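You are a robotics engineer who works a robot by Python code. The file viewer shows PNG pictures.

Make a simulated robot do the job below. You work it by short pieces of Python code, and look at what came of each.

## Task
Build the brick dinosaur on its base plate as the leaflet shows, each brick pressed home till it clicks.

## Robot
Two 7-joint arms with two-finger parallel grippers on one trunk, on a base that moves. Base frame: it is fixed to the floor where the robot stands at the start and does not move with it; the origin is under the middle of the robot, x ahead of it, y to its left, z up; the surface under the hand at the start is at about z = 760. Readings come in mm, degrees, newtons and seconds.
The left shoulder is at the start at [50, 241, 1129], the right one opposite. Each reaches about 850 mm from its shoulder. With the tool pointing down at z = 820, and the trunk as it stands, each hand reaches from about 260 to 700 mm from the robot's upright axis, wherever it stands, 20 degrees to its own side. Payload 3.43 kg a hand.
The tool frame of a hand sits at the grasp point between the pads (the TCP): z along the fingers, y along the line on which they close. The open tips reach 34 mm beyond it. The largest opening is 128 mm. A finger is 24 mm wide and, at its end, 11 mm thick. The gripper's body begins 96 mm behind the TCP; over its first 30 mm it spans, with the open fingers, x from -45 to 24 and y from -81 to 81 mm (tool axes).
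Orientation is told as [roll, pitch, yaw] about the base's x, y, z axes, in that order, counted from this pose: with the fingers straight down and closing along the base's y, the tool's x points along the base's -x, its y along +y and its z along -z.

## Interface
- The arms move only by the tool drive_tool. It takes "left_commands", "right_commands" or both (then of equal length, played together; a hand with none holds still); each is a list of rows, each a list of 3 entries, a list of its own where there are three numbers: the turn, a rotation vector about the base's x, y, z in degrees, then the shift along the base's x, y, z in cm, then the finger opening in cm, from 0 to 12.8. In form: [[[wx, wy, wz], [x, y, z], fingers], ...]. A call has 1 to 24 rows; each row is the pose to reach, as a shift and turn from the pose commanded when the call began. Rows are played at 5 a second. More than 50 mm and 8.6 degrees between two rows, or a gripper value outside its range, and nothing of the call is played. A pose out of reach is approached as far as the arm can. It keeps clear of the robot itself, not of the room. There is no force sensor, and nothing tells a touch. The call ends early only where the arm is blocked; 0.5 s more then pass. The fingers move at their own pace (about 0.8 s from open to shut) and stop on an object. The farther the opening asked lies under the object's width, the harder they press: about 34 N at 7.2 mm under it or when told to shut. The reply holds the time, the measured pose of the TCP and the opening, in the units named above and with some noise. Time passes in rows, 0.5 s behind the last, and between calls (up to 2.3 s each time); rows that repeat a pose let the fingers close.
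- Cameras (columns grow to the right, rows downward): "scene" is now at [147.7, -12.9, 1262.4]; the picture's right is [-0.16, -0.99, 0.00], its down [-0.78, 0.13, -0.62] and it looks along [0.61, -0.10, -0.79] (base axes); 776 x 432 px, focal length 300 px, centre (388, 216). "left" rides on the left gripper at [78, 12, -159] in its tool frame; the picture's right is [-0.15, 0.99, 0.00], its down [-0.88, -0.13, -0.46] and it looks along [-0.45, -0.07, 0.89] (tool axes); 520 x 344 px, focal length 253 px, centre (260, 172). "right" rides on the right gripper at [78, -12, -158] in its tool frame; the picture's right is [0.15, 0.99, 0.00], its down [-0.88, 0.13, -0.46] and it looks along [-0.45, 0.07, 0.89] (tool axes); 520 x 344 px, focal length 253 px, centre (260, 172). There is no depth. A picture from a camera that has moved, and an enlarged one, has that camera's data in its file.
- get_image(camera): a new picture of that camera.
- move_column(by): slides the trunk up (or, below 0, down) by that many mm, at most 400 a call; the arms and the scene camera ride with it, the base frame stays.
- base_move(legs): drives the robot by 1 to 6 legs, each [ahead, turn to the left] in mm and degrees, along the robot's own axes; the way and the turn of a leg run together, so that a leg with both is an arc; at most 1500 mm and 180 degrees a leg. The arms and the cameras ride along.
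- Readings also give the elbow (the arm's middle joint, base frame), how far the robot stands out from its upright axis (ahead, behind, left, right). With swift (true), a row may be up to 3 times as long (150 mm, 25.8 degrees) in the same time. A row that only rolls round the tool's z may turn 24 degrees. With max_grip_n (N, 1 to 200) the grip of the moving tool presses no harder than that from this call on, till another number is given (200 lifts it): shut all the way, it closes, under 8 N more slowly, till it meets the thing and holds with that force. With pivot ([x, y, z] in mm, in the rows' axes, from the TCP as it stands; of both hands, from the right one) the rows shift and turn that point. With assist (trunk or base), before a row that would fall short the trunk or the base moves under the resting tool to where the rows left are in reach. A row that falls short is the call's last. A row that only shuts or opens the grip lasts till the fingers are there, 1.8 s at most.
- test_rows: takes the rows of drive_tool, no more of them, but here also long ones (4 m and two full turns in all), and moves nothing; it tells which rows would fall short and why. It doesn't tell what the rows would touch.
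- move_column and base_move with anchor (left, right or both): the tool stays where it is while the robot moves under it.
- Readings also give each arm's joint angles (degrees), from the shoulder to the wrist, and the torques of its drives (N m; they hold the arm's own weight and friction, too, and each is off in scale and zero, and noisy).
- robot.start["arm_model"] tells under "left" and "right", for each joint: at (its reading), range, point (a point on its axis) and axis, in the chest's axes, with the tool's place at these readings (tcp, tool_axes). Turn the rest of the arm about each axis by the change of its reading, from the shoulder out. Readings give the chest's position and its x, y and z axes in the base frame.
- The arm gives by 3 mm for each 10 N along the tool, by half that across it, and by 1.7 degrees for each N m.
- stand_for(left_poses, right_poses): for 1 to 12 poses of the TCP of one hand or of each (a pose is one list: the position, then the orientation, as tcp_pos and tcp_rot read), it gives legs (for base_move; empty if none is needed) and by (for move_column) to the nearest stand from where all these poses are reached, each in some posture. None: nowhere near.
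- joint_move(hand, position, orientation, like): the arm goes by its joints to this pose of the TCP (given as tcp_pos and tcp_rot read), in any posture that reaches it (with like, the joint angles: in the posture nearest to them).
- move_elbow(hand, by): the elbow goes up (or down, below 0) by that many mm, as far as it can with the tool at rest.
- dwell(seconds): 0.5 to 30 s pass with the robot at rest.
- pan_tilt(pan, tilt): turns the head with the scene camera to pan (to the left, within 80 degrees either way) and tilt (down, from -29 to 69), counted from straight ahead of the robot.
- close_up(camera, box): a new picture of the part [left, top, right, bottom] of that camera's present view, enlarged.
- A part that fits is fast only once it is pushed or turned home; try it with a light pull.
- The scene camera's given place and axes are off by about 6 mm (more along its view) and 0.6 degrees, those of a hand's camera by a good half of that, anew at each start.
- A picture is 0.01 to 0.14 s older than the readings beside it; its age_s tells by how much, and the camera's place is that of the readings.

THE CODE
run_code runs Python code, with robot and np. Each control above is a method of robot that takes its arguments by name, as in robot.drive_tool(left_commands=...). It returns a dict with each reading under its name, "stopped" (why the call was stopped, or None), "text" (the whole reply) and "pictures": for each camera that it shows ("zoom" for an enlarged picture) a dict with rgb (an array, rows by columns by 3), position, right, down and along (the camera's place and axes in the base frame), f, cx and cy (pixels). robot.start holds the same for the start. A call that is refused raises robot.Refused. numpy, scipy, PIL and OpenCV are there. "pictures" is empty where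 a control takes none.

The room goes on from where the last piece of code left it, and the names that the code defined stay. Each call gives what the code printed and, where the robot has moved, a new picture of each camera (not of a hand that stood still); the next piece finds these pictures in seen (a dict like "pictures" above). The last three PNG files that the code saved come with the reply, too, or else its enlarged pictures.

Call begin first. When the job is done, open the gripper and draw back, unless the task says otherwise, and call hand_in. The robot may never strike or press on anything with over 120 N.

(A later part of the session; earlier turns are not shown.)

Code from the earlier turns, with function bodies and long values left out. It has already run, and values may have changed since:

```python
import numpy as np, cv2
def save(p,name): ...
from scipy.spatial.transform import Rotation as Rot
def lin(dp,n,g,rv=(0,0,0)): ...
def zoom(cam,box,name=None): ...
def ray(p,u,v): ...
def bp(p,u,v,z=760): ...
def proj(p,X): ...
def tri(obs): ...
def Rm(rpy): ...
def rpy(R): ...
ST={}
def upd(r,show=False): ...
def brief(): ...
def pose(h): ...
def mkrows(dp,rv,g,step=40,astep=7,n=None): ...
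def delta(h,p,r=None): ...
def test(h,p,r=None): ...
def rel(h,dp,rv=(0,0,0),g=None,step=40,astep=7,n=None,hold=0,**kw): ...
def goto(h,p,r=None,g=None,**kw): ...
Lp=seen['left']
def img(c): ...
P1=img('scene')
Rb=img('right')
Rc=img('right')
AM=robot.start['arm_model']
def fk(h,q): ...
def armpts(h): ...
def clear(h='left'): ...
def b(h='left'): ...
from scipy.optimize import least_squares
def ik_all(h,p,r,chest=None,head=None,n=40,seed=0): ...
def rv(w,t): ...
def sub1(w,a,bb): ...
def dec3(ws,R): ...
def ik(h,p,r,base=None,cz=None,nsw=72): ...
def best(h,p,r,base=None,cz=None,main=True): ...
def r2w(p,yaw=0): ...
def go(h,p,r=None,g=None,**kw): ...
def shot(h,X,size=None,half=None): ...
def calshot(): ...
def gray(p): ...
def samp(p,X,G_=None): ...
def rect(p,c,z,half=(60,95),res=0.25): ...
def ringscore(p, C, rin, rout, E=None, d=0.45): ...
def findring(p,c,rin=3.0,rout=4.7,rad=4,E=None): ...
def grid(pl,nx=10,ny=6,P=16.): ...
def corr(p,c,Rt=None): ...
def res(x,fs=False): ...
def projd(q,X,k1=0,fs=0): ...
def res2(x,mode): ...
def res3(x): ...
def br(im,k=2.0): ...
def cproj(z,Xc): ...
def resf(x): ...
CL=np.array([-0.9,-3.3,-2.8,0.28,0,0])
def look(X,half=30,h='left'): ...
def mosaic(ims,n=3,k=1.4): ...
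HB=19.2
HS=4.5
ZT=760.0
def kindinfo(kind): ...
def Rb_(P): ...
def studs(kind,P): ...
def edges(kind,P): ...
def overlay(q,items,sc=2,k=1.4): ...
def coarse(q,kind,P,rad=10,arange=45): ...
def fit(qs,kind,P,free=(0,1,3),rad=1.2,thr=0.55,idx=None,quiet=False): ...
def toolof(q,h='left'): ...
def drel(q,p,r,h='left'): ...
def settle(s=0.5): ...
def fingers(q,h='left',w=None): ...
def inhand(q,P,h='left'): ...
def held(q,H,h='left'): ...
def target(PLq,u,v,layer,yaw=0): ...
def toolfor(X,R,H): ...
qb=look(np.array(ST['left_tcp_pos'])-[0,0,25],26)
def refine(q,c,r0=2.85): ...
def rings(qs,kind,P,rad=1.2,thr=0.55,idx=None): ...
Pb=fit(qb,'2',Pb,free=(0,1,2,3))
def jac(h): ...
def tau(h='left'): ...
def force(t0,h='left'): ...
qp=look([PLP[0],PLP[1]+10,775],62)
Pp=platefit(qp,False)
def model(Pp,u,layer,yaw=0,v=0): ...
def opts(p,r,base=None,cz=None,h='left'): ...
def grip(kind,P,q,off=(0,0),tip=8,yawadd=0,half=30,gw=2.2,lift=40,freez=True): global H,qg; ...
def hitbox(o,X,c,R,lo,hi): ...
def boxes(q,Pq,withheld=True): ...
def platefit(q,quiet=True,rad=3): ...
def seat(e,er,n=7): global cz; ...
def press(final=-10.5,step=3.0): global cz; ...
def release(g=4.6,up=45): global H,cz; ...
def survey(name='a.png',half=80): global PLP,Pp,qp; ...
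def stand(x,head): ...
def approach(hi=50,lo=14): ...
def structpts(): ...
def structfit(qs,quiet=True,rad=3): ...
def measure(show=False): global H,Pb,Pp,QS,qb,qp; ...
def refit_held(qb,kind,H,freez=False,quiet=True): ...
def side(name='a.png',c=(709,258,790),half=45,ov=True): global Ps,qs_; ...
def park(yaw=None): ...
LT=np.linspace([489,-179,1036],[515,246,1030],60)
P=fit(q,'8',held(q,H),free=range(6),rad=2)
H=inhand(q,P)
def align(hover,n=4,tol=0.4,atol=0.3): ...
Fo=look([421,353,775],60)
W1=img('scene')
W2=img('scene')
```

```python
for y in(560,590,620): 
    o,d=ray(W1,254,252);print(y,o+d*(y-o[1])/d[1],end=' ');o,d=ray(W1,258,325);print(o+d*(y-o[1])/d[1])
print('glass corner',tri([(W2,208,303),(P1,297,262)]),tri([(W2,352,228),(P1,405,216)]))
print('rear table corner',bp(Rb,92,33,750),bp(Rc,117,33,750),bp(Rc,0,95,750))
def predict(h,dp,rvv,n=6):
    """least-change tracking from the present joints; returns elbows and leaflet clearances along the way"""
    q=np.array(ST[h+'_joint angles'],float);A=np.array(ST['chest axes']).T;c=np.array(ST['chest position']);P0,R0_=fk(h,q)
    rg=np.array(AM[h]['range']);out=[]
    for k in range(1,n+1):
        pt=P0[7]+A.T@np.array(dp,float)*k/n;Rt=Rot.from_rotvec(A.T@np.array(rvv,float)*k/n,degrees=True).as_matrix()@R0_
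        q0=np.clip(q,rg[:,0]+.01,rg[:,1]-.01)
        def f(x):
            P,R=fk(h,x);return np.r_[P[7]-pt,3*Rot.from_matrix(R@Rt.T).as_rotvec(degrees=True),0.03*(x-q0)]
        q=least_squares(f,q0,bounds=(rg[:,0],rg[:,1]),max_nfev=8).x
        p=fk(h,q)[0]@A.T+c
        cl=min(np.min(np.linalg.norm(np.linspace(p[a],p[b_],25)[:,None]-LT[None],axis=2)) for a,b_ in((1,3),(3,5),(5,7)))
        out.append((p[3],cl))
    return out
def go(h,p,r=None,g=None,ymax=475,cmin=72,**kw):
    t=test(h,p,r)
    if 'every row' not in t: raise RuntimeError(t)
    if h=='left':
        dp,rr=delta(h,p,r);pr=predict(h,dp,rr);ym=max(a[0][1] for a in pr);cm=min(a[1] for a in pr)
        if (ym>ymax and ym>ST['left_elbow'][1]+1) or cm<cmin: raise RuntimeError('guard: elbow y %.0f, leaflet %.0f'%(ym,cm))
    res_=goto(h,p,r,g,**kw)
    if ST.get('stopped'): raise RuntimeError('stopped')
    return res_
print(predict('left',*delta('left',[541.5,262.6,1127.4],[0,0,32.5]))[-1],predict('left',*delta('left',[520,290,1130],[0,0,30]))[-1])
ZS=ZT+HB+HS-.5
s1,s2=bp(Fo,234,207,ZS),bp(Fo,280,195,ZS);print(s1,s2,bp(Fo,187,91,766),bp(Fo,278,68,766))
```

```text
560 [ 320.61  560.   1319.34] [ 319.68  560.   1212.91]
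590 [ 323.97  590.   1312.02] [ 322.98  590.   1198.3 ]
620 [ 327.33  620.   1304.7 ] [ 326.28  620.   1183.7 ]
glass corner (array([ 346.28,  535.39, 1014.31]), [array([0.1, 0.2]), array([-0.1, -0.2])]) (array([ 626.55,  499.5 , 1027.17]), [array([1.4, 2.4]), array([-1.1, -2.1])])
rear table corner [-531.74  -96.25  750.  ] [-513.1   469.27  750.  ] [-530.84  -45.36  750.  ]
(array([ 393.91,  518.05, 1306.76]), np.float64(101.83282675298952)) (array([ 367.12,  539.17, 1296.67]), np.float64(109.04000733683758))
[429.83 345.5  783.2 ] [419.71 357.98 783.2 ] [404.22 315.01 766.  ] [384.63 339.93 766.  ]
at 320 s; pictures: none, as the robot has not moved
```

```python
for bs in([-60,0,0],[-90,0,0],[-60,-30,0]):
    opts([409,339,799],[0,0,58],bs)
opts([409,339,1100],[0,0,58],[-90,0,0])
for bs in([95,0,-83],[95,0,-60],[30,0,-60]):
    opts([361,-262,799],[0,0,93],bs)
for bs in([95,0,-83],[60,0,-70],[0,0,-60]):
    opts([521,-231,801],[0,0,85],bs)
opts([614,351,801],[0,0,105],[100,0,0])
```

```text
[409, 339, 799] [0, 0, 58] [-60, 0, 0]
    [ 100.   42. -146.   86.  -75.   42.  -88.] [ 228.  439. 1253.] 1 141
    [  85.   51. -120.   86.  -91.   56.  -85.] [ 197.  471. 1203.] 27 141
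    [  64.   54.  -88.   86. -104.   70.  -88.] [ 167.  481. 1143.] 45 141
    [  43.   50.  -57.   86. -118.   83.  -93.] [ 142.  469. 1082.] 32 141
    [  30.   41.  -32.   86. -132.   94. -101.] [ 124.  435. 1026.] 21 141
[409, 339, 799] [0, 0, 58] [-90, 0, 0]
    [  98.   37. -146.   78.  -66.   43.  -95.] [ 214.  419. 1249.] 1 141
    [  87.   46. -123.   78.  -85.   55.  -91.] [ 187.  451. 1204.] 24 141
    [  69.   50.  -94.   78. -100.   68.  -91.] [ 161.  464. 1151.] 47 141
    [  51.   47.  -64.   78. -114.   80.  -95.] [ 139.  456. 1094.] 35 141
    [  37.   40.  -39.   78. -129.   91. -102.] [ 122.  429. 1042.] 24 141
[409, 339, 799] [0, 0, 58] [-60, -30, 0]
    [  99.   45. -145.   84.  -74.   43.  -93.] [ 216.  423. 1250.] 2 141
    [  84.   54. -119.   84.  -90.   57.  -91.] [ 184.  452. 1200.] 28 141
    [  61.   57.  -85.   84. -104.   70.  -93.] [ 155.  459. 1141.] 45 141
    [  40.   52.  -52.   84. -118.   83.  -98.] [ 132.  445. 1082.] 32 141
    [  28.   42.  -28.   84. -132.   94. -105.] [ 117.  410. 1027.] 21 141
[409, 339, 1100] [0, 0, 58] [-90, 0, 0]
    [ 138.   42. -145.   86.  -54.   76.  -99.] [ 132.  439. 1395.] 2 337
    [ 128.   49. -127.   86.  -66.   85.  -94.] [ 137.  465. 1352.] 20 337
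    [ 114.   54. -105.   86.  -77.   95.  -90.] [ 145.  479. 1304.] 20 337
    [ 96.  54. -80.  86. -87. 106. -89.] [ 156.  480. 1255.] 9 337
[361, -262, 799] [0, 0, 93] [95, 0, -83]
    [  96.   46. -143.  126. -120.   50.   86.] [ 581. -217. 1235.] 4 109
    [  86.   52. -131.  126. -121.   58.   80.] [ 599. -190. 1204.] 16 92
    [  74.   57. -116.  126. -123.   65.   75.] [ 611. -162. 1169.] 31 73
    [  57.   60.  -97.  126. -125.   73.   69.] [ 614. -133. 1134.] 39 51
    [  40.   59.  -77.  126. -128.   80.   64.] [ 609. -104. 1098.] 35 32
    [  25.   56.  -60.  126. -132.   87.   58.] [ 597.  -78. 1063.] 28 15
[361, -262, 799] [0, 0, 93] [95, 0, -60]
    [ 102.    8. -145.  108.  -94.   36.   68.] [ 510. -170. 1279.] 2 123
    [  91.   20. -130.  108. -103.   52.   64.] [ 557. -133. 1223.] 17 95
    [  76.   28. -112.  108. -111.   68.   59.] [ 578.  -93. 1156.] 35 62
    [  58.   31.  -91.  108. -121.   82.   52.] [ 571.  -53. 1085.] 33 30
    [  40.   29.  -69.  108. -132.   96.   42.] [ 537.  -19. 1020.] 19 12
[361, -262, 799] [0, 0, 93] [30, 0, -60]
    [ 100.   21. -143.  105.  -93.   40.   54.] [ 497. -125. 1266.] 4 118
    [  88.   32. -125.  105. -103.   56.   51.] [ 530.  -82. 1207.] 22 92
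    [  70.   38. -102.  105. -112.   71.   45.] [ 536.  -41. 1139.] 44 66
    [  50.   38.  -77.  105. -123.   85.   38.] [ 517.   -7. 1070.] 30 30
[521, -231, 801] [0, 0, 85] [95, 0, -83]
    [  94.   84. -136.  120. -114.   54.   32.] [ 651.  -29. 1218.] 11 58
    [  47.   86.  -87.  120. -115.   58.   30.] [ 650.  -15. 1201.] 49 57
[521, -231, 801] [0, 0, 85] [60, 0, -70]
    [ 103.   59. -146.  107.  -98.   45.   24.] [ 605.  -37. 1250.] 1 57
    [  91.   64. -130.  107. -103.   53.   22.] [ 611.  -10. 1220.] 17 54
    [  74.   68. -108.  107. -107.   61.   19.] [ 611.   14. 1187.] 39 52
    [  52.   69.  -81.  107. -112.   69.   16.] [ 605.   34. 1152.] 46 49
    [  33.   66.  -57.  107. -116.   76.   13.] [ 593.   50. 1116.] 39 46
[521, -231, 801] [0, 0, 85] [0, 0, -60]
    [  98.   45. -141.   89.  -81.   45.    3.] [ 529.  -16. 1247.] 6 50
    [  82.   53. -114.   89.  -95.   59.    3.] [ 538.   26. 1193.] 33 45
    [  58.   55.  -81.   89. -108.   73.    0.] [ 528.   55. 1130.] 42 37
    [  38.   49.  -50.   89. -121.   86.   -6.] [ 499.   67. 1068.] 29 24
[614, 351, 801] [0, 0, 105] [100, 0, 0]
    [  96.   37. -144.   73.  -64.   45.  -52.] [ 404.  419. 1241.] 3 139
    [  85.   45. -120.   73.  -83.   57.  -48.] [ 380.  448. 1198.] 27 139
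    [ 68.  48. -92.  73. -99.  69. -48.] [ 356.  459. 1147.] 46 137
    [  52.   46.  -63.   73. -114.   81.  -52.] [ 336.  450. 1094.] 34 134
    [  40.   38.  -39.   73. -130.   91.  -58.] [ 322.  423. 1045.] 24 126
at 320 s; pictures: none, as the robot has not moved
```

```python
go('left',r2w([470,40,1135])[0],[0,0,55],g=8);b();print(ST['stands out'])
upd(robot.base_move(legs=[[-170,0],[0,-57],[70,0],[0,60],[-114,0]]));brief()
upd(robot.pan_tilt(pan=35,tilt=45))
```

```text
left [622.7, 50.5, 1132.3] [0.1, 0.3, 55.0] w 80.2 elb [494.1, 322.6, 1345.7] q [114.8, 14.5, -97.7, 80.5, -66.0, 92.9, -57.0] clr [303, 322, 156] t 321.1
[539.0, 280.0, 363.0, 598.0]
left [375.4, 12.5, 1132.3] [0.1, 0.2, 55.8] w 80.2 elb [245.0, 280.6, 1347.8] q [114.7, 14.5, -97.6, 80.4, -66.0, 92.9, -57.1]
right [221.1, -351.3, 1151.5] [-0.2, 0.1, -2.1] w 128.1 elb [10.8, -542.3, 1293.0] q [136.2, 73.3, -107.7, 119.9, -65.2, 106.7, -131.9]
t 329.5 base [-100.7, -7.3, -2.3] chest [-97.3, -5.8, 1221.2] out [538.0, 280.0, 363.0, 599.0]
at 331 s; pictures: scene, right, left
```

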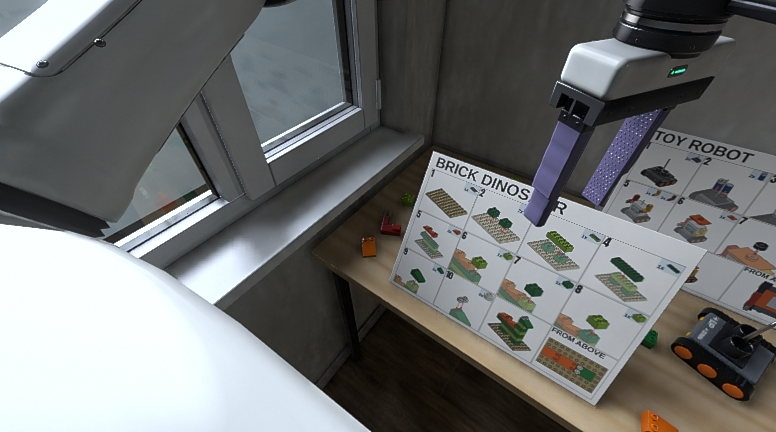

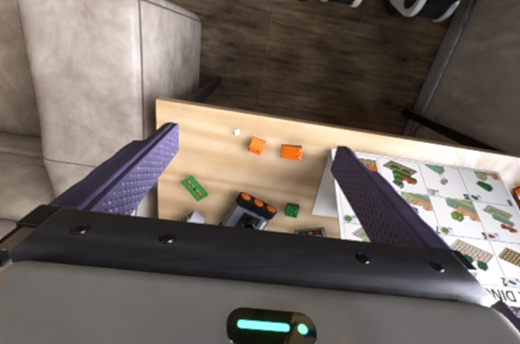

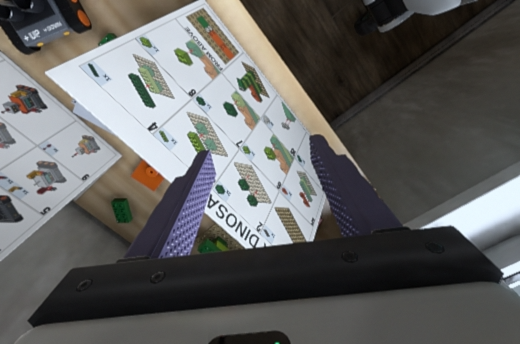

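```python
print(ST['trunk travel left (down, up)'])
upd(robot.move_column(by=min(8,ST['trunk travel left (down, up)'][1])))
go('left',[410,220,1110],[0,0,70],g=5.0);b()
go('left',[410,330,1060],[0,0,80]);b()
go('left',[409,335,960],[0,0,80]);b();settle()
Fo2=look([409,339,775],40);Ff=Fo2['full']
P,s_=coarse(Fo2,'slope',[412,341,759.5,219],rad=6,arange=8);P=fit(Fo2,'slope',P)
save(overlay(Fo2,[('slope',P)]),'a.png')
```

```text
[-392.0, 9.0]
left [410.1, 222.6, 1113.3] [-0.1, 0.0, 70.0] w 50.3 elb [188.6, 426.0, 1320.6] q [113.4, 43.8, -102.5, 89.1, -73.4, 94.1, -63.9] clr [472, 335, 132] t 333.2
left [407.7, 326.8, 1058.4] [0.3, 0.0, 80.2] w 50.3 elb [147.5, 473.7, 1287.9] q [110.8, 56.7, -107.5, 89.3, -78.6, 90.3, -66.8] clr [506, 297, 138] t 334.4
Traceback (most recent call last):
  File "code75", line 6, in <module>
    go('left',[409,335,960],[0,0,80]);b();settle()
    ~~^^^^^^^^^^^^^^^^^^^^^^^^^^^^^^^
  File "code72", line 25, in go
    if (ym>ymax and ym>ST['left_elbow'][1]+1) or cm<cmin: raise RuntimeError('guard: elbow y %.0f, leaflet %.0f'%(ym,cm))
                                                          ^^^^^^^^^^^^^^^^^^^^^^^^^^^^^^^^^^^^^^^^^^^^^^^^^^^^^^^^^^^^^^^
RuntimeError: guard: elbow y 478, leaflet 136
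at 334 s; pictures: scene, right, left
```

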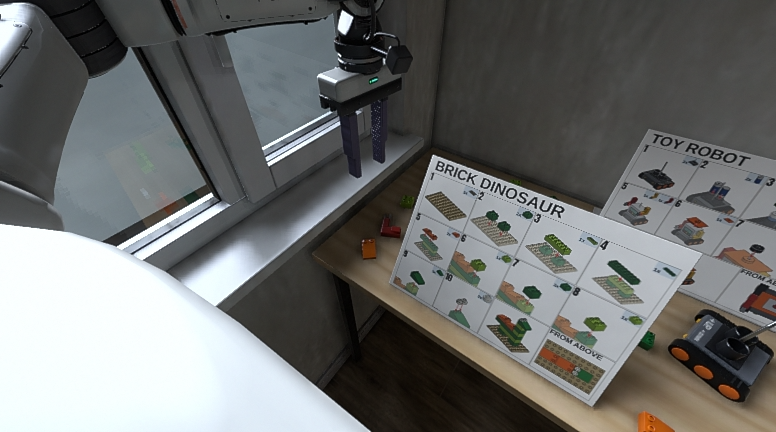

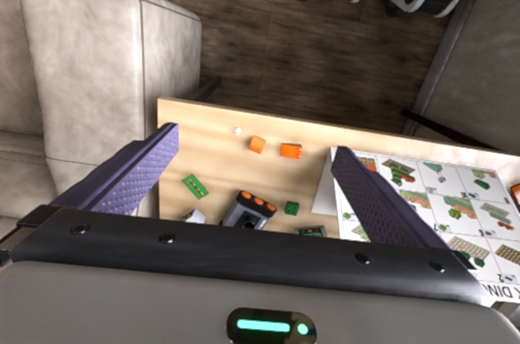

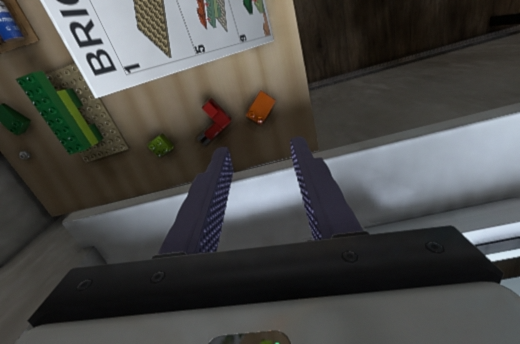

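```python
Fh=corr(seen['left'],CL)
upd(robot.move_elbow(hand='left',by=35));b()
go('left',[409,335,960],[0,0,80]);b();settle()
Fo2=look([409,339,775],40);Ff=Fo2['full']
P,s_=coarse(Fo2,'slope',[412,341,759.5,219],rad=6,arange=8);P=fit(Fo2,'slope',P)
save(overlay(Fo2,[('slope',P)]),'a.png')
print('leaf edge',tri([(Fh,95,97),(seen['scene'],433,155),(Lp,247,24)]),bp(Fh,274,41,762))
for z in(850,865,880): print(z,bp(Fh,170,190,z),bp(Fh,260,166,z),bp(Fh,400,133,z))
```

```text
left [407.8, 326.7, 1058.9] [0.2, 0.0, 80.1] w 50.3 elb [148.6, 466.3, 1322.4] q [121.4, 53.8, -122.8, 89.3, -71.8, 84.1, -68.5] clr [518, 296, 136] t 335.4
left [411.6, 337.3, 959.1] [0.2, 0.1, 80.2] w 50.3 elb [156.8, 469.2, 1280.3] q [108.3, 55.0, -122.6, 88.8, -78.6, 73.3, -68.6] clr [491, 215, 138] t 336.4
slope [412.05, 341.29, 759.5, 219.06, 0.0, 0.0] n 2 rms 0.023
leaf edge (array([ 516.65,  241.8 , 1030.54]), [array([-13.2,   1.2]), array([-2.8,  2.6]), array([-1.7, -2.1])]) [360.12 251.43 762.  ]
850 [595.91 409.87 850.  ] [437.78 414.97 850.  ] [219.3  428.97 850.  ]
865 [587.27 403.31 865.  ] [435.6  408.19 865.  ] [226.04 421.62 865.  ]
880 [578.64 396.74 880.  ] [433.42 401.42 880.  ] [232.78 414.28 880.  ]
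at 337 s; pictures: scene, left, a.png
```

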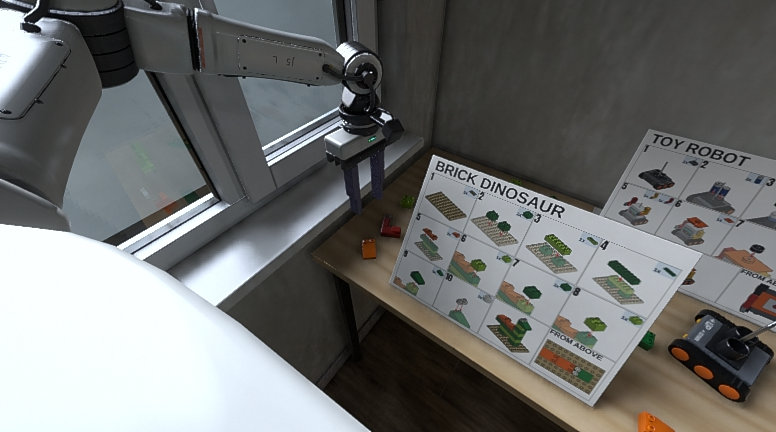

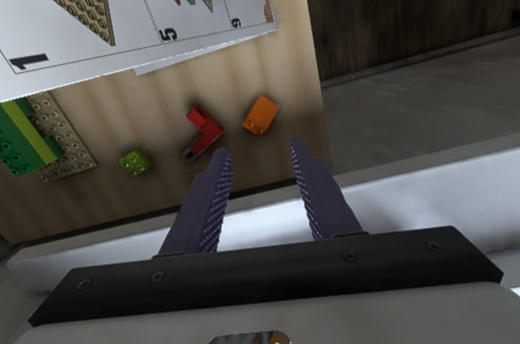

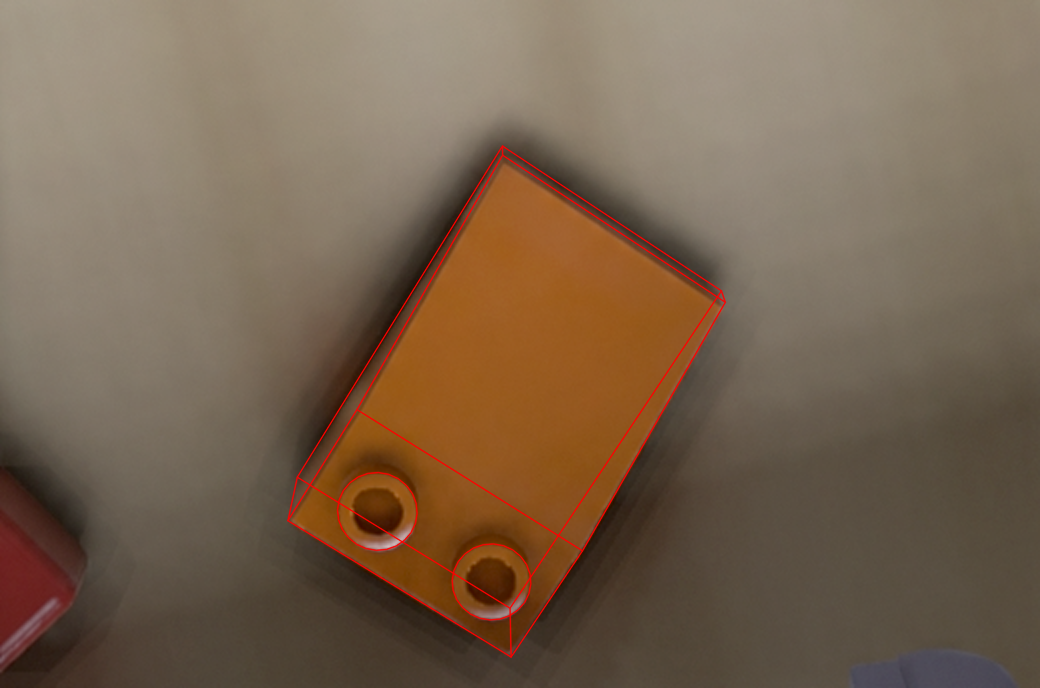

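```python
c=np.array(P[:3])+Rb_(P)@[-2,0,0]
go('left',[c[0],c[1],880],[0,0,58],g=5.4,step=25);b()
go('left',[c[0],c[1],832],[0,0,58],step=12);settle();b()
q=look([c[0],c[1],775],40);P=fit(q,'slope',P,rad=3);c=np.array(P[:3])+Rb_(P)@[-2,0,0]
print(drel(q,c+[0,0,38],[0,0,58]))
zs=zoom('scene',[300,130,440,270]);save(br(zs['rgb'],1.3),'a.png')
```

```text
left [414.2, 342.5, 881.1] [-0.1, -0.1, 57.7] w 54.2 elb [168.3, 460.3, 1247.1] q [97.7, 53.3, -122.4, 84.8, -82.4, 64.2, -91.8] clr [462, 166, 140] t 338.4
left [413.1, 342.5, 830.5] [-0.1, -0.1, 58.2] w 54.2 elb [182.0, 454.5, 1223.1] q [92.7, 50.2, -124.9, 80.7, -82.1, 57.8, -92.1] clr [437, 145, 140] t 340.3
slope [411.02, 343.11, 759.5, 218.38, 0.0, 0.0] n 2 rms 0.008
(array([ -0.39,   0.87, -33.44]), array([ 0.14,  0.06, -0.33]))
at 340 s; pictures: scene, left, a.png
```

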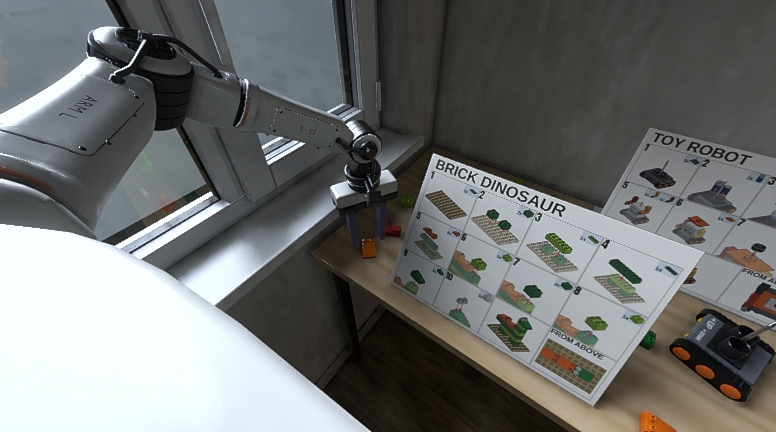

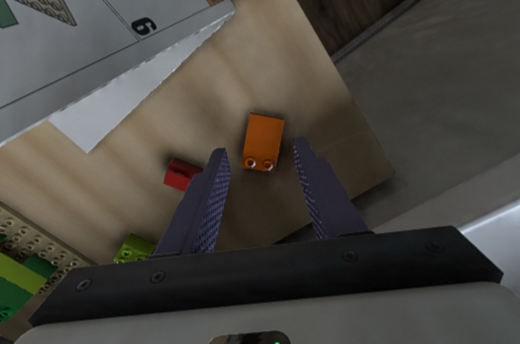

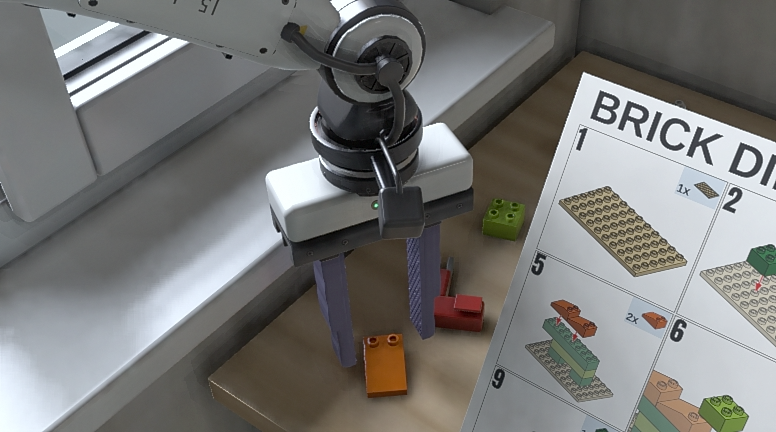

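```python
t0=tau()
dp,rr=drel(q,c+[0,0,38.5],[0,0,58])
rel('left',dp*0.6,rr,step=5);print(force(t0));rel('left',dp*0.4,step=3);settle();print(force(t0));b()
q=look([c[0],c[1],775],36);P=fit(q,'slope',P,rad=3);print(inhand(q,P)[0])
for g in(4.0,3.6,3.0): rel('left',[0,0,0],g=g,hold=1,max_grip_n=8);print(ST['left_grip_width'])
rel('left',[0,0,0],g=4.4,hold=1,max_grip_n=200);settle()
q=look([c[0],c[1],775],36);P,s_=coarse(q,'slope',[P[0],P[1],759.5,236],rad=5,arange=14);P=fit(q,'slope',P);print(inhand(q,P)[0]);fit(q,'slope',P,free=(0,1,2,3))
save(overlay(q,[('slope',P)]),'a.png')
```

```text
[-0.72  0.63  1.76]
[ 0.41 -0.79 -0.4 ]
left [414.6, 343.1, 796.8] [-0.1, 0.0, 57.7] w 54.2 elb [187.4, 443.5, 1209.1] q [87.8, 48.0, -124.6, 76.6, -82.1, 54.4, -93.7] clr [420, 140, 140] t 343.3
slope [411.9, 342.02, 759.5, 219.07, 0.0, 0.0] n 2 rms 0.056
[ 2.34  1.53 38.21]
42.2
35.8
31.5
slope [411.93, 339.57, 759.5, 237.96, 0.0, 0.0] n 2 rms 0.029
[ 4.4   0.2  38.31]
slope [412.21, 339.93, 758.63, 237.92, 0.0, 0.0] n 2 rms 0.000
at 348 s; pictures: scene, left, a.png
```

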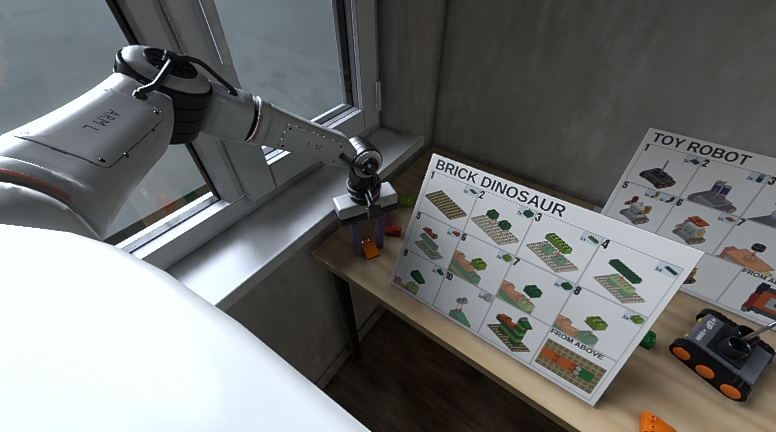

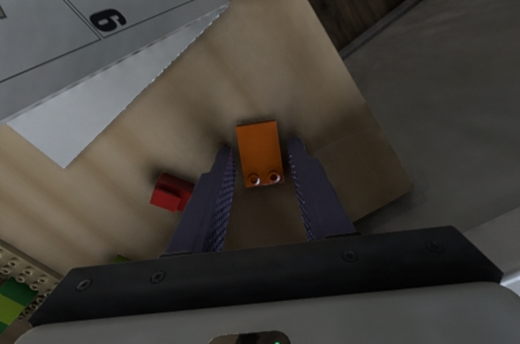

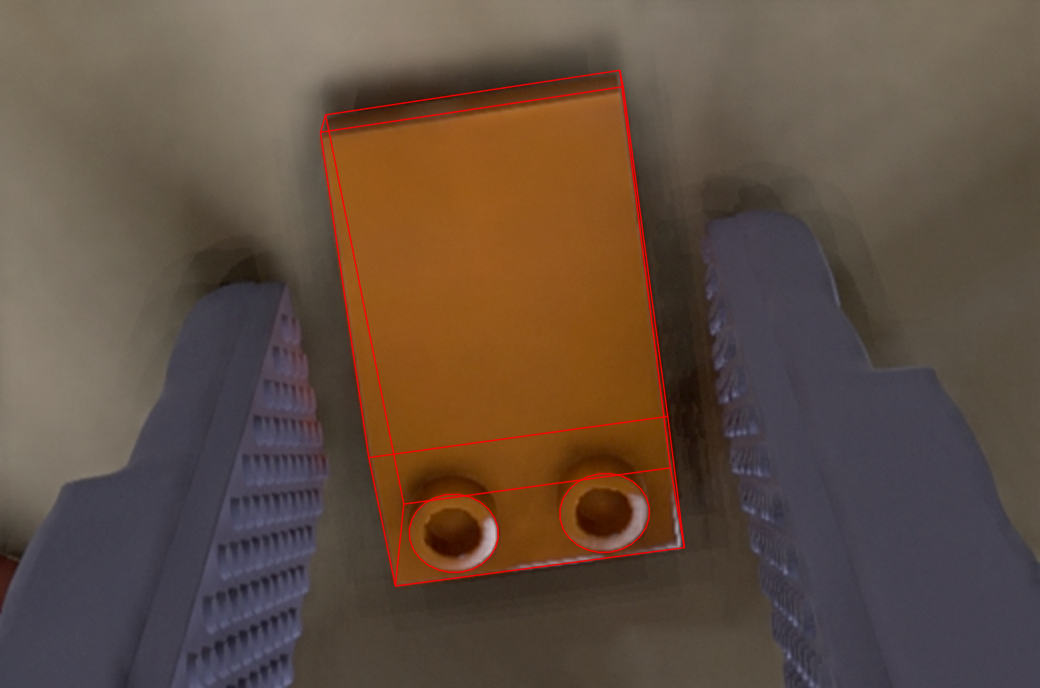

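```python
P[2]=759.2
P=grip('slope',P,q,off=(-3,0),tip=4.5,yawadd=-180,half=34,lift=70,freez=False);b()
fit(qg,'slope',P,free=(0,1,2,3))
go('left',[410,330,980],[0,0,80]);b()
go('left',[410,300,1090],[0,0,85]);b()
go('left',r2w([470,60,1135])[0],[0,0,85]);b();settle()
p0,R_=pose('left');q=look(p0+R_@H[0]+[0,0,18],34);P1=fit(q,'slope',held(q,H),free=(0,1,2,3),rad=2);print(inhand(q,P1)[0],H)
save(overlay(q,[('slope',held(q,H))]),'a.png')
```

```text
slope [413.72, 339.5, 759.2, 238.49, 0.0, 0.0] n 2 rms 0.016
 open, in hand [ 3.   -0.33 39.37]
w 30.8
slope [412.62, 339.6, 759.2, 238.35, 0.0, 0.0] n 2 rms 0.027
 gripped [ 2.73  0.04 38.09]
slope [412.81, 338.85, 828.34, -121.88, 0.02, 0.1] n 2 rms 0.024
 lifted [ 2.67  0.12 38.09]
left [413.2, 340.6, 865.6] [0.0, 0.0, 58.1] w 30.8 elb [175.3, 461.7, 1242.4] q [96.0, 52.1, -123.7, 83.8, -82.4, 61.7, -91.0] clr [455, 157, 140] t 353.3
slope [413.08, 339.2, 827.54, -121.89, 0.02, 0.1] n 2 rms 0.000
left [408.1, 330.9, 982.4] [-0.2, 0.1, 80.1] w 30.8 elb [150.2, 476.4, 1285.8] q [111.0, 55.7, -121.8, 91.3, -78.5, 75.6, -66.9] clr [501, 233, 137] t 354.6
left [409.4, 300.4, 1088.8] [0.2, -0.2, 84.8] w 30.8 elb [152.7, 455.7, 1329.3] q [121.3, 51.0, -117.9, 88.7, -70.8, 88.1, -60.6] clr [513, 317, 132] t 355.7
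left [377.3, 35.2, 1138.5] [-0.1, 0.0, 85.1] w 30.8 elb [226.7, 293.7, 1380.8] q [121.4, 16.7, -107.8, 83.0, -59.4, 86.7, -32.1] clr [457, 362, 162] t 357.5
slope [378.88, 32.87, 1098.76, -95.0, -0.09, -0.07] n 2 rms 0.000
[ 2.35 -0.03 38.72] (array([ 2.73,  0.04, 38.09]), array([[ 1., -0.,  0.],
       [-0., -1., -0.],
       [ 0.,  0., -1.]]))
at 358 s; pictures: scene, left, a.png
```

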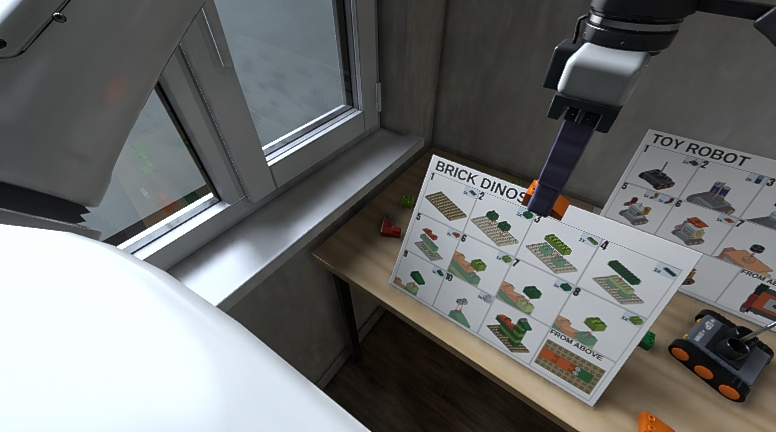

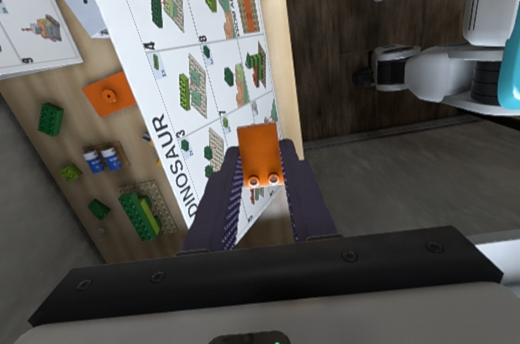

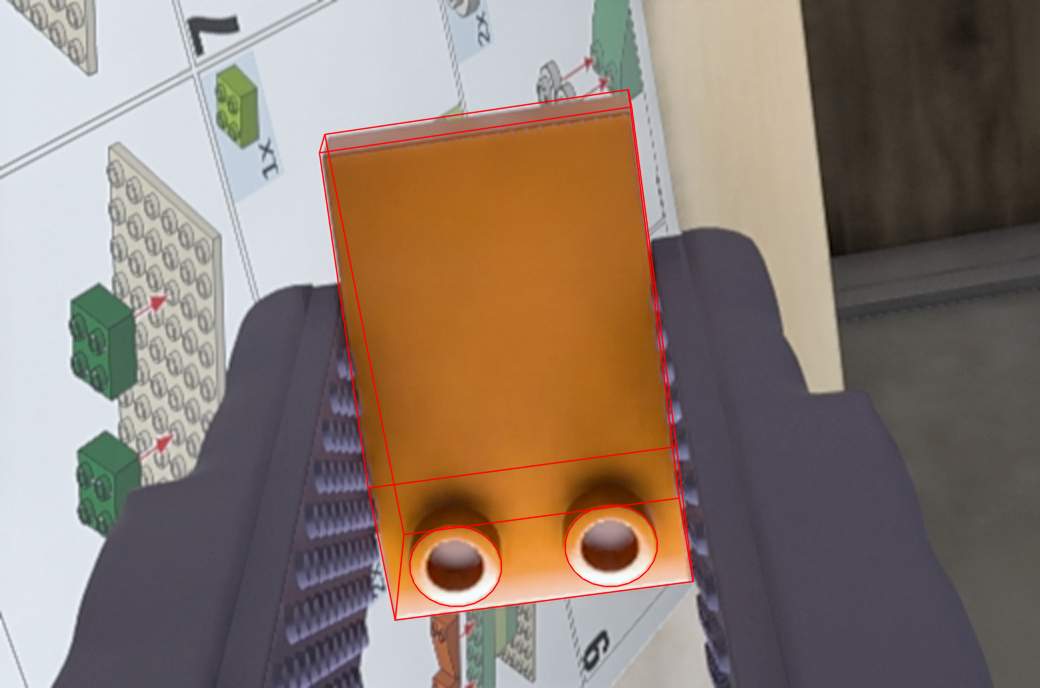

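```python
H=(np.array([2.33,0.0,38.8]),inhand(q,P1)[1])
upd(robot.base_move(legs=[[255,0],[0,-3]]));print(ST['robot x, y, heading']);b()
upd(robot.pan_tilt(pan=26,tilt=46))
PLP=np.array([724.8,257.3,759.3,89.75,0,0.])
JOB=dict(kind='slope',u=-8,v=0,layer=3,yaw=180,half=32,views=[([PLP[0],PLP[1]-50,800],45),([PLP[0],PLP[1]+15,772],45)])
approach()
e,er=measure(True)
save(overlay(qp,[('plate',Pp),('slope',Pb),('8',model(Pp,-16,2))]),'a.png')
```

```text
[155.6, -18.8, -5.8]
left [631.1, -4.2, 1137.5] [0.0, 0.0, 81.6] w 30.8 elb [495.2, 264.9, 1380.9] q [121.4, 16.8, -107.8, 83.1, -59.4, 86.6, -32.2] clr [313, 348, 169] t 360.5
left [723.0, 256.1, 908.6] [-0.3, 0.1, 89.9] w 30.8 elb [478.7, 397.2, 1255.0] q [98.2, 44.1, -120.2, 77.0, -78.1, 67.4, -55.7] clr [262, 204, 208] t 365.2
left [725.4, 249.5, 874.1] [-0.2, 0.1, 89.9] w 30.8 elb [488.3, 388.2, 1240.6] q [94.9, 41.3, -121.9, 74.0, -77.6, 63.5, -55.9] clr [247, 186, 210] t 366.3
struct [724.35, 257.59, 759.52, 89.49, -0.01, -0.1] n 30 rms 0.031
slope [726.09, 246.6, 836.68, -90.29, 0.12, -0.1] n 2 rms 0.006
err [ 1.83 -2.88 13.58] rot [-0.19 -0.1   0.22] H [ 2.36  0.06 38.8 ]
at 367 s; pictures: scene, right, left, a.png
```

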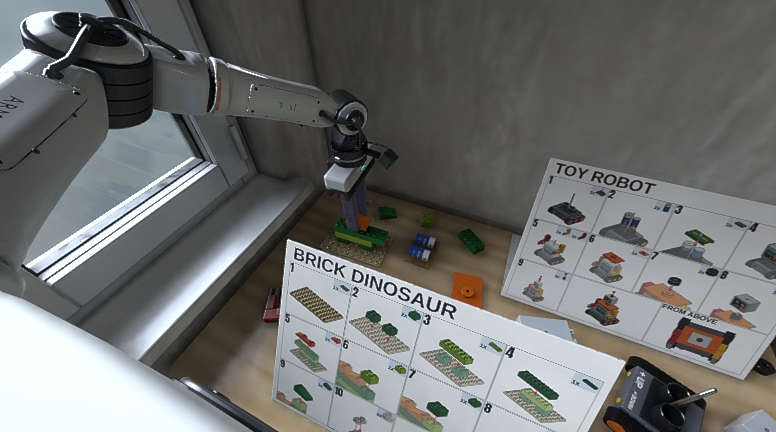

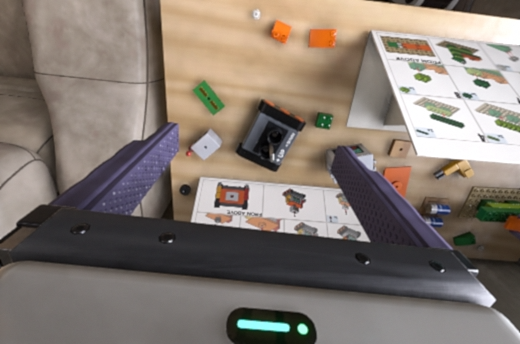

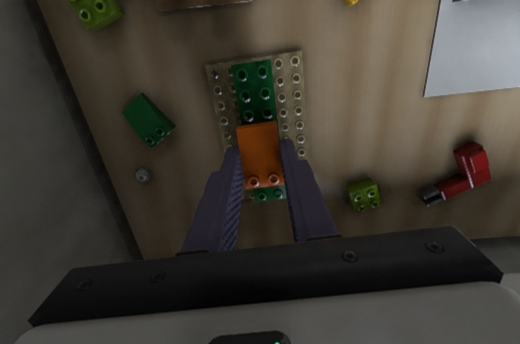

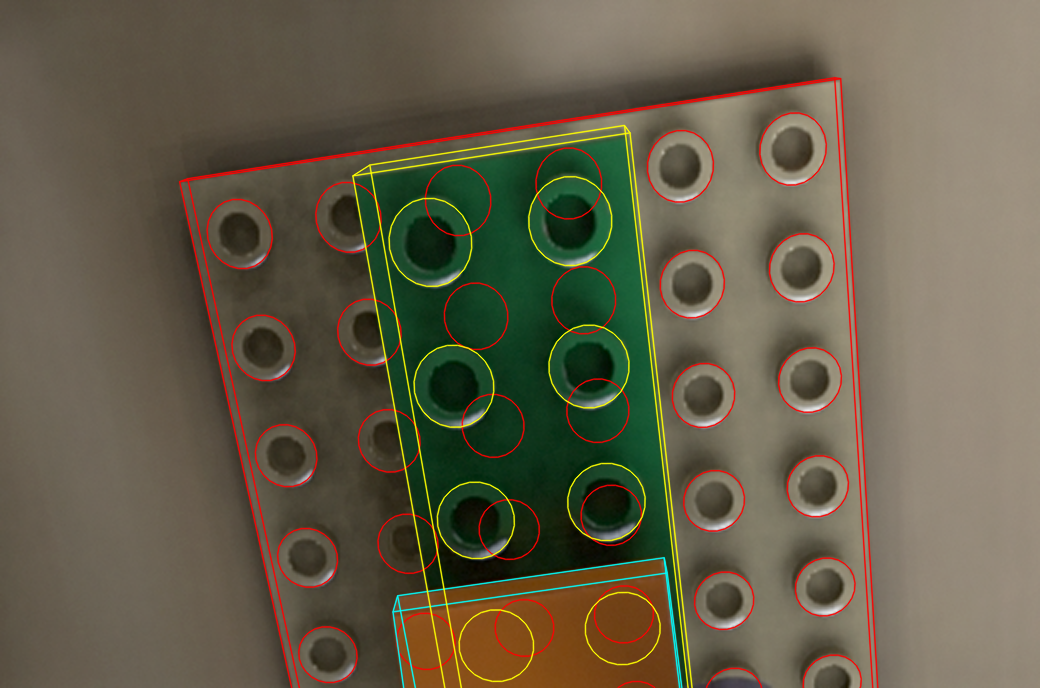

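```python
e,er=align(7.0,n=3)
e,er,ok=seat(e,er);print(ok)
if ok: e,er=press(final=-12.4)
save(overlay(qb,[('slope',Pb)]),'a.png')
```

```text
err [ 1.91 -2.8  13.63] rot [-0.19 -0.11  0.22] H [ 2.36  0.05 38.8 ] 
err [-0.15 -0.19  7.42] rot [-0.19 -0.12  0.28] H [ 2.37  0.05 38.8 ] 
err [ 0.14 -1.19  3.99] rot [-0.09 -0.16  0.26] H [ 2.36  0.05 38.8 ] cz 2.6 F [ 0.6 -0.2  1.1]
err [-0.04 -1.1   4.05] rot [-0.12  0.23 -0.17] H [ 2.36  0.03 38.8 ] cz 2.6 F [0.1 0.1 2.1]
err [ 0.82 -0.69  4.1 ] rot [-0.21  0.22 -0.21] H [ 2.37  0.04 38.8 ] cz 2.6 F [-1.1 -1.   4. ]
err [-0.    0.26  3.12] rot [-0.31  0.27 -0.  ] H [ 2.36  0.04 38.8 ] cz 2.6 F [ 0.3 -1.5  2.1]
True
err [-0.01  0.26  3.01] rot [-0.34  0.18 -0.03] H [ 2.37  0.05 38.8 ] cz -0.4 F [ 0.4 -1.5  5. ]
err [0.02 0.29 2.75] rot [-0.35  0.14  0.01] H [ 2.36  0.05 38.8 ] cz -3.4 F [-1.1 -0.5 10.4]
err [0.02 0.26 2.61] rot [-0.36  0.14 -0.  ] H [ 2.37  0.06 38.8 ] cz -6.4 F [-2.5 -0.1 14.4]
err [ 0.04  0.26 -0.08] rot [-0.39  0.2  -0.05] H [ 2.36  0.06 38.8 ] cz -9.4 F [-3.8 -0.2 14.2]
err [ 0.05  0.28 -0.29] rot [-0.21  0.04 -0.04] H [ 2.35  0.06 38.8 ] cz -12.4 F [-4.1  1.4 20.1]
at 378 s; pictures: scene, left, a.png
```

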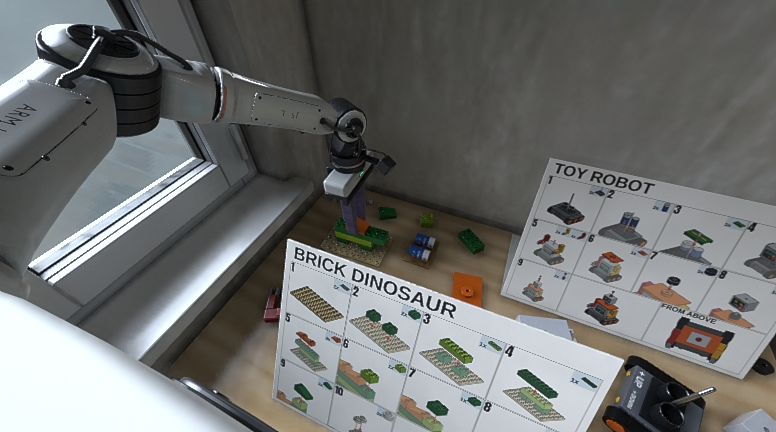

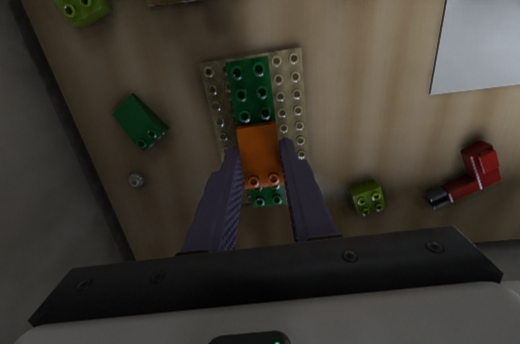

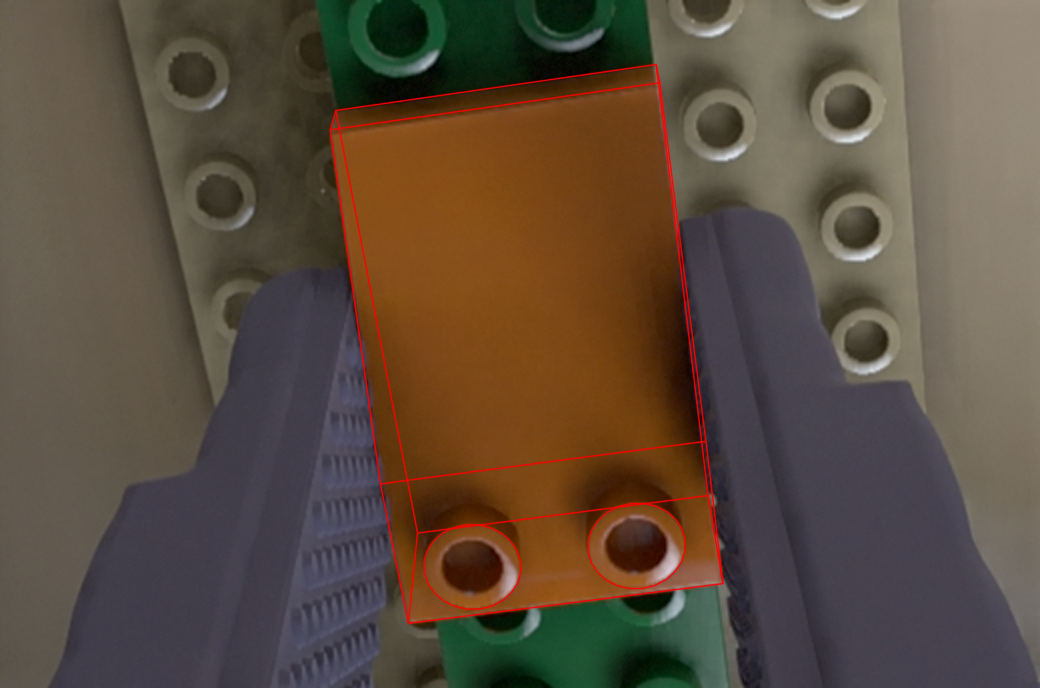

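```python
release(up=50)
def park(yaw=None):
    p=ST['left_tcp_pos'];hd=ST['robot x, y, heading'][2]
    if p[2]<1100:
        if p[2]<995: go('left',[max(p[0],690),min(p[1],250),1000],None)
        go('left',[670,170,1130],None)
    go('left',r2w([470,60,1135])[0],None if yaw is None else [0,0,yaw+hd]);b()
park(120)
for bs in([30,-19,-60],[0,-19,-50],[-20,-19,-70],[60,-19,-83]):
    opts([362,-258,798],[0,0,93],bs)
```

```text
left [626.0, -3.4, 1135.6] [-0.1, -0.2, 114.5] w 45.8 elb [490.0, 264.9, 1390.9] q [123.7, 16.3, -111.1, 84.7, -57.0, 84.3, 0.6] clr [320, 353, 162] t 386.2
[362, -258, 798] [0, 0, 93] [30, -19, -60]
    [ 101.   23. -146.  110.  -98.   38.   58.] [ 502. -137. 1271.] 1 117
    [  89.   34. -128.  110. -106.   55.   54.] [ 536.  -90. 1212.] 19 91
    [  71.   42. -104.  110. -114.   70.   47.] [ 544.  -45. 1143.] 43 65
    [  49.   42.  -78.  110. -124.   85.   39.] [ 524.   -8. 1072.] 30 31
[362, -258, 798] [0, 0, 93] [0, -19, -50]
    [ 100.   14. -144.   98.  -84.   38.   39.] [ 458.  -95. 1268.] 3 123
    [  89.   24. -126.   98.  -97.   54.   39.] [ 488.  -52. 1213.] 21 103
    [  74.   31. -106.   98. -108.   69.   36.] [ 495.  -14. 1149.] 41 84
    [  57.   32.  -84.   98. -119.   83.   29.] [ 478.   15. 1082.] 32 54
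    [  41.   27.  -62.   98. -132.   95.   20.] [ 438.   33. 1021.] 20 65
[362, -258, 798] [0, 0, 93] [-20, -19, -70]
    [ 101.   47. -146.  114. -106.   44.   53.] [ 505. -113. 1255.] 1 111
    [  87.   56. -127.  114. -110.   56.   48.] [ 521.  -72. 1209.] 20 93
    [  65.   61.  -99.  114. -115.   68.   42.] [ 521.  -34. 1156.] 47 77
    [  40.   60.  -69.  114. -121.   79.   36.] [ 507.   -4. 1102.] 36 57
    [  21.   53.  -45.  114. -128.   89.   29.] [ 477.   19. 1050.] 26 29
[362, -258, 798] [0, 0, 93] [60, -19, -83]
    [  95.   57. -144.  129. -124.   52.   79.] [ 579. -186. 1229.] 3 99
    [  83.   64. -128.  129. -125.   59.   72.] [ 592. -154. 1197.] 19 81
    [  63.   68. -106.  129. -126.   67.   67.] [ 597. -123. 1164.] 38 63
    [  40.   68.  -80.  129. -128.   74.   61.] [ 594.  -93. 1129.] 36 46
at 386 s; pictures: scene, left
```

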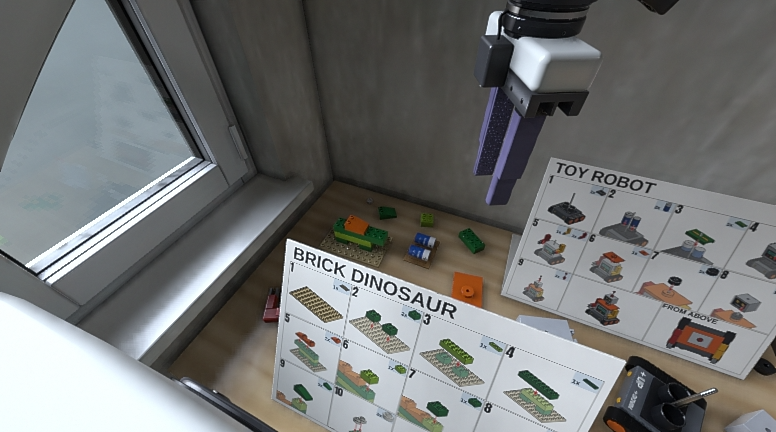

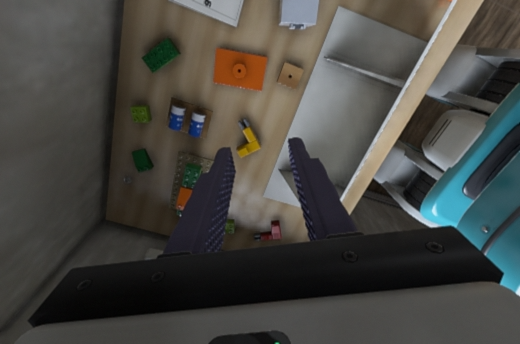

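```python
upd(robot.base_move(legs=[[0,5.8],[-155,0],[0,-50]]));print(ST['robot x, y, heading']);b()
upd(robot.pan_tilt(pan=15,tilt=48))
go('left',[362,-290,1080],[0,0,93],g=5.2);b()
go('left',[362,-265,900],[0,0,93]);b()
go('left',[362,-258,832],[0,0,93],step=20);settle();b()
q=look([362,-261,775],38);P,s_=coarse(q,'slope',[362,-261,759.2,273],rad=6,arange=8);P=fit(q,'slope',P);fit(q,'slope',P,free=(0,1,2,3))
save(overlay(q,[('slope',P)],k=1),'a.png')
```

```text
[4.5, -19.1, -50.2]
left [344.4, -338.8, 1135.4] [-0.1, 0.0, 69.7] w 45.8 elb [433.3, -53.9, 1390.4] q [123.6, 16.7, -111.0, 84.8, -57.1, 84.1, 0.4] clr [326, 358, 237] t 390.5
left [361.7, -290.5, 1079.5] [-0.2, 0.3, 92.9] w 51.7 elb [459.5, -16.3, 1384.6] q [124.6, 25.1, -118.3, 100.0, -60.7, 74.6, 26.4] clr [319, 317, 175] t 392.8
left [364.9, -264.8, 900.1] [-0.1, -0.3, 93.0] w 51.7 elb [485.8, -40.9, 1297.8] q [105.8, 25.4, -127.2, 104.9, -82.3, 57.9, 36.0] clr [255, 171, 153] t 394.4
left [359.5, -257.2, 830.2] [0.3, 0.0, 92.9] w 51.7 elb [488.5, -48.6, 1242.6] q [94.9, 24.7, -127.6, 101.6, -92.6, 54.1, 39.5] clr [208, 123, 150] t 396.2
slope [362.46, -262.34, 759.2, 272.28, 0.0, 0.0] n 2 rms 0.023
slope [362.5, -261.97, 758.38, 272.28, 0.0, 0.0] n 2 rms 0.000
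at 396 s; pictures: scene, right, left, a.png
```

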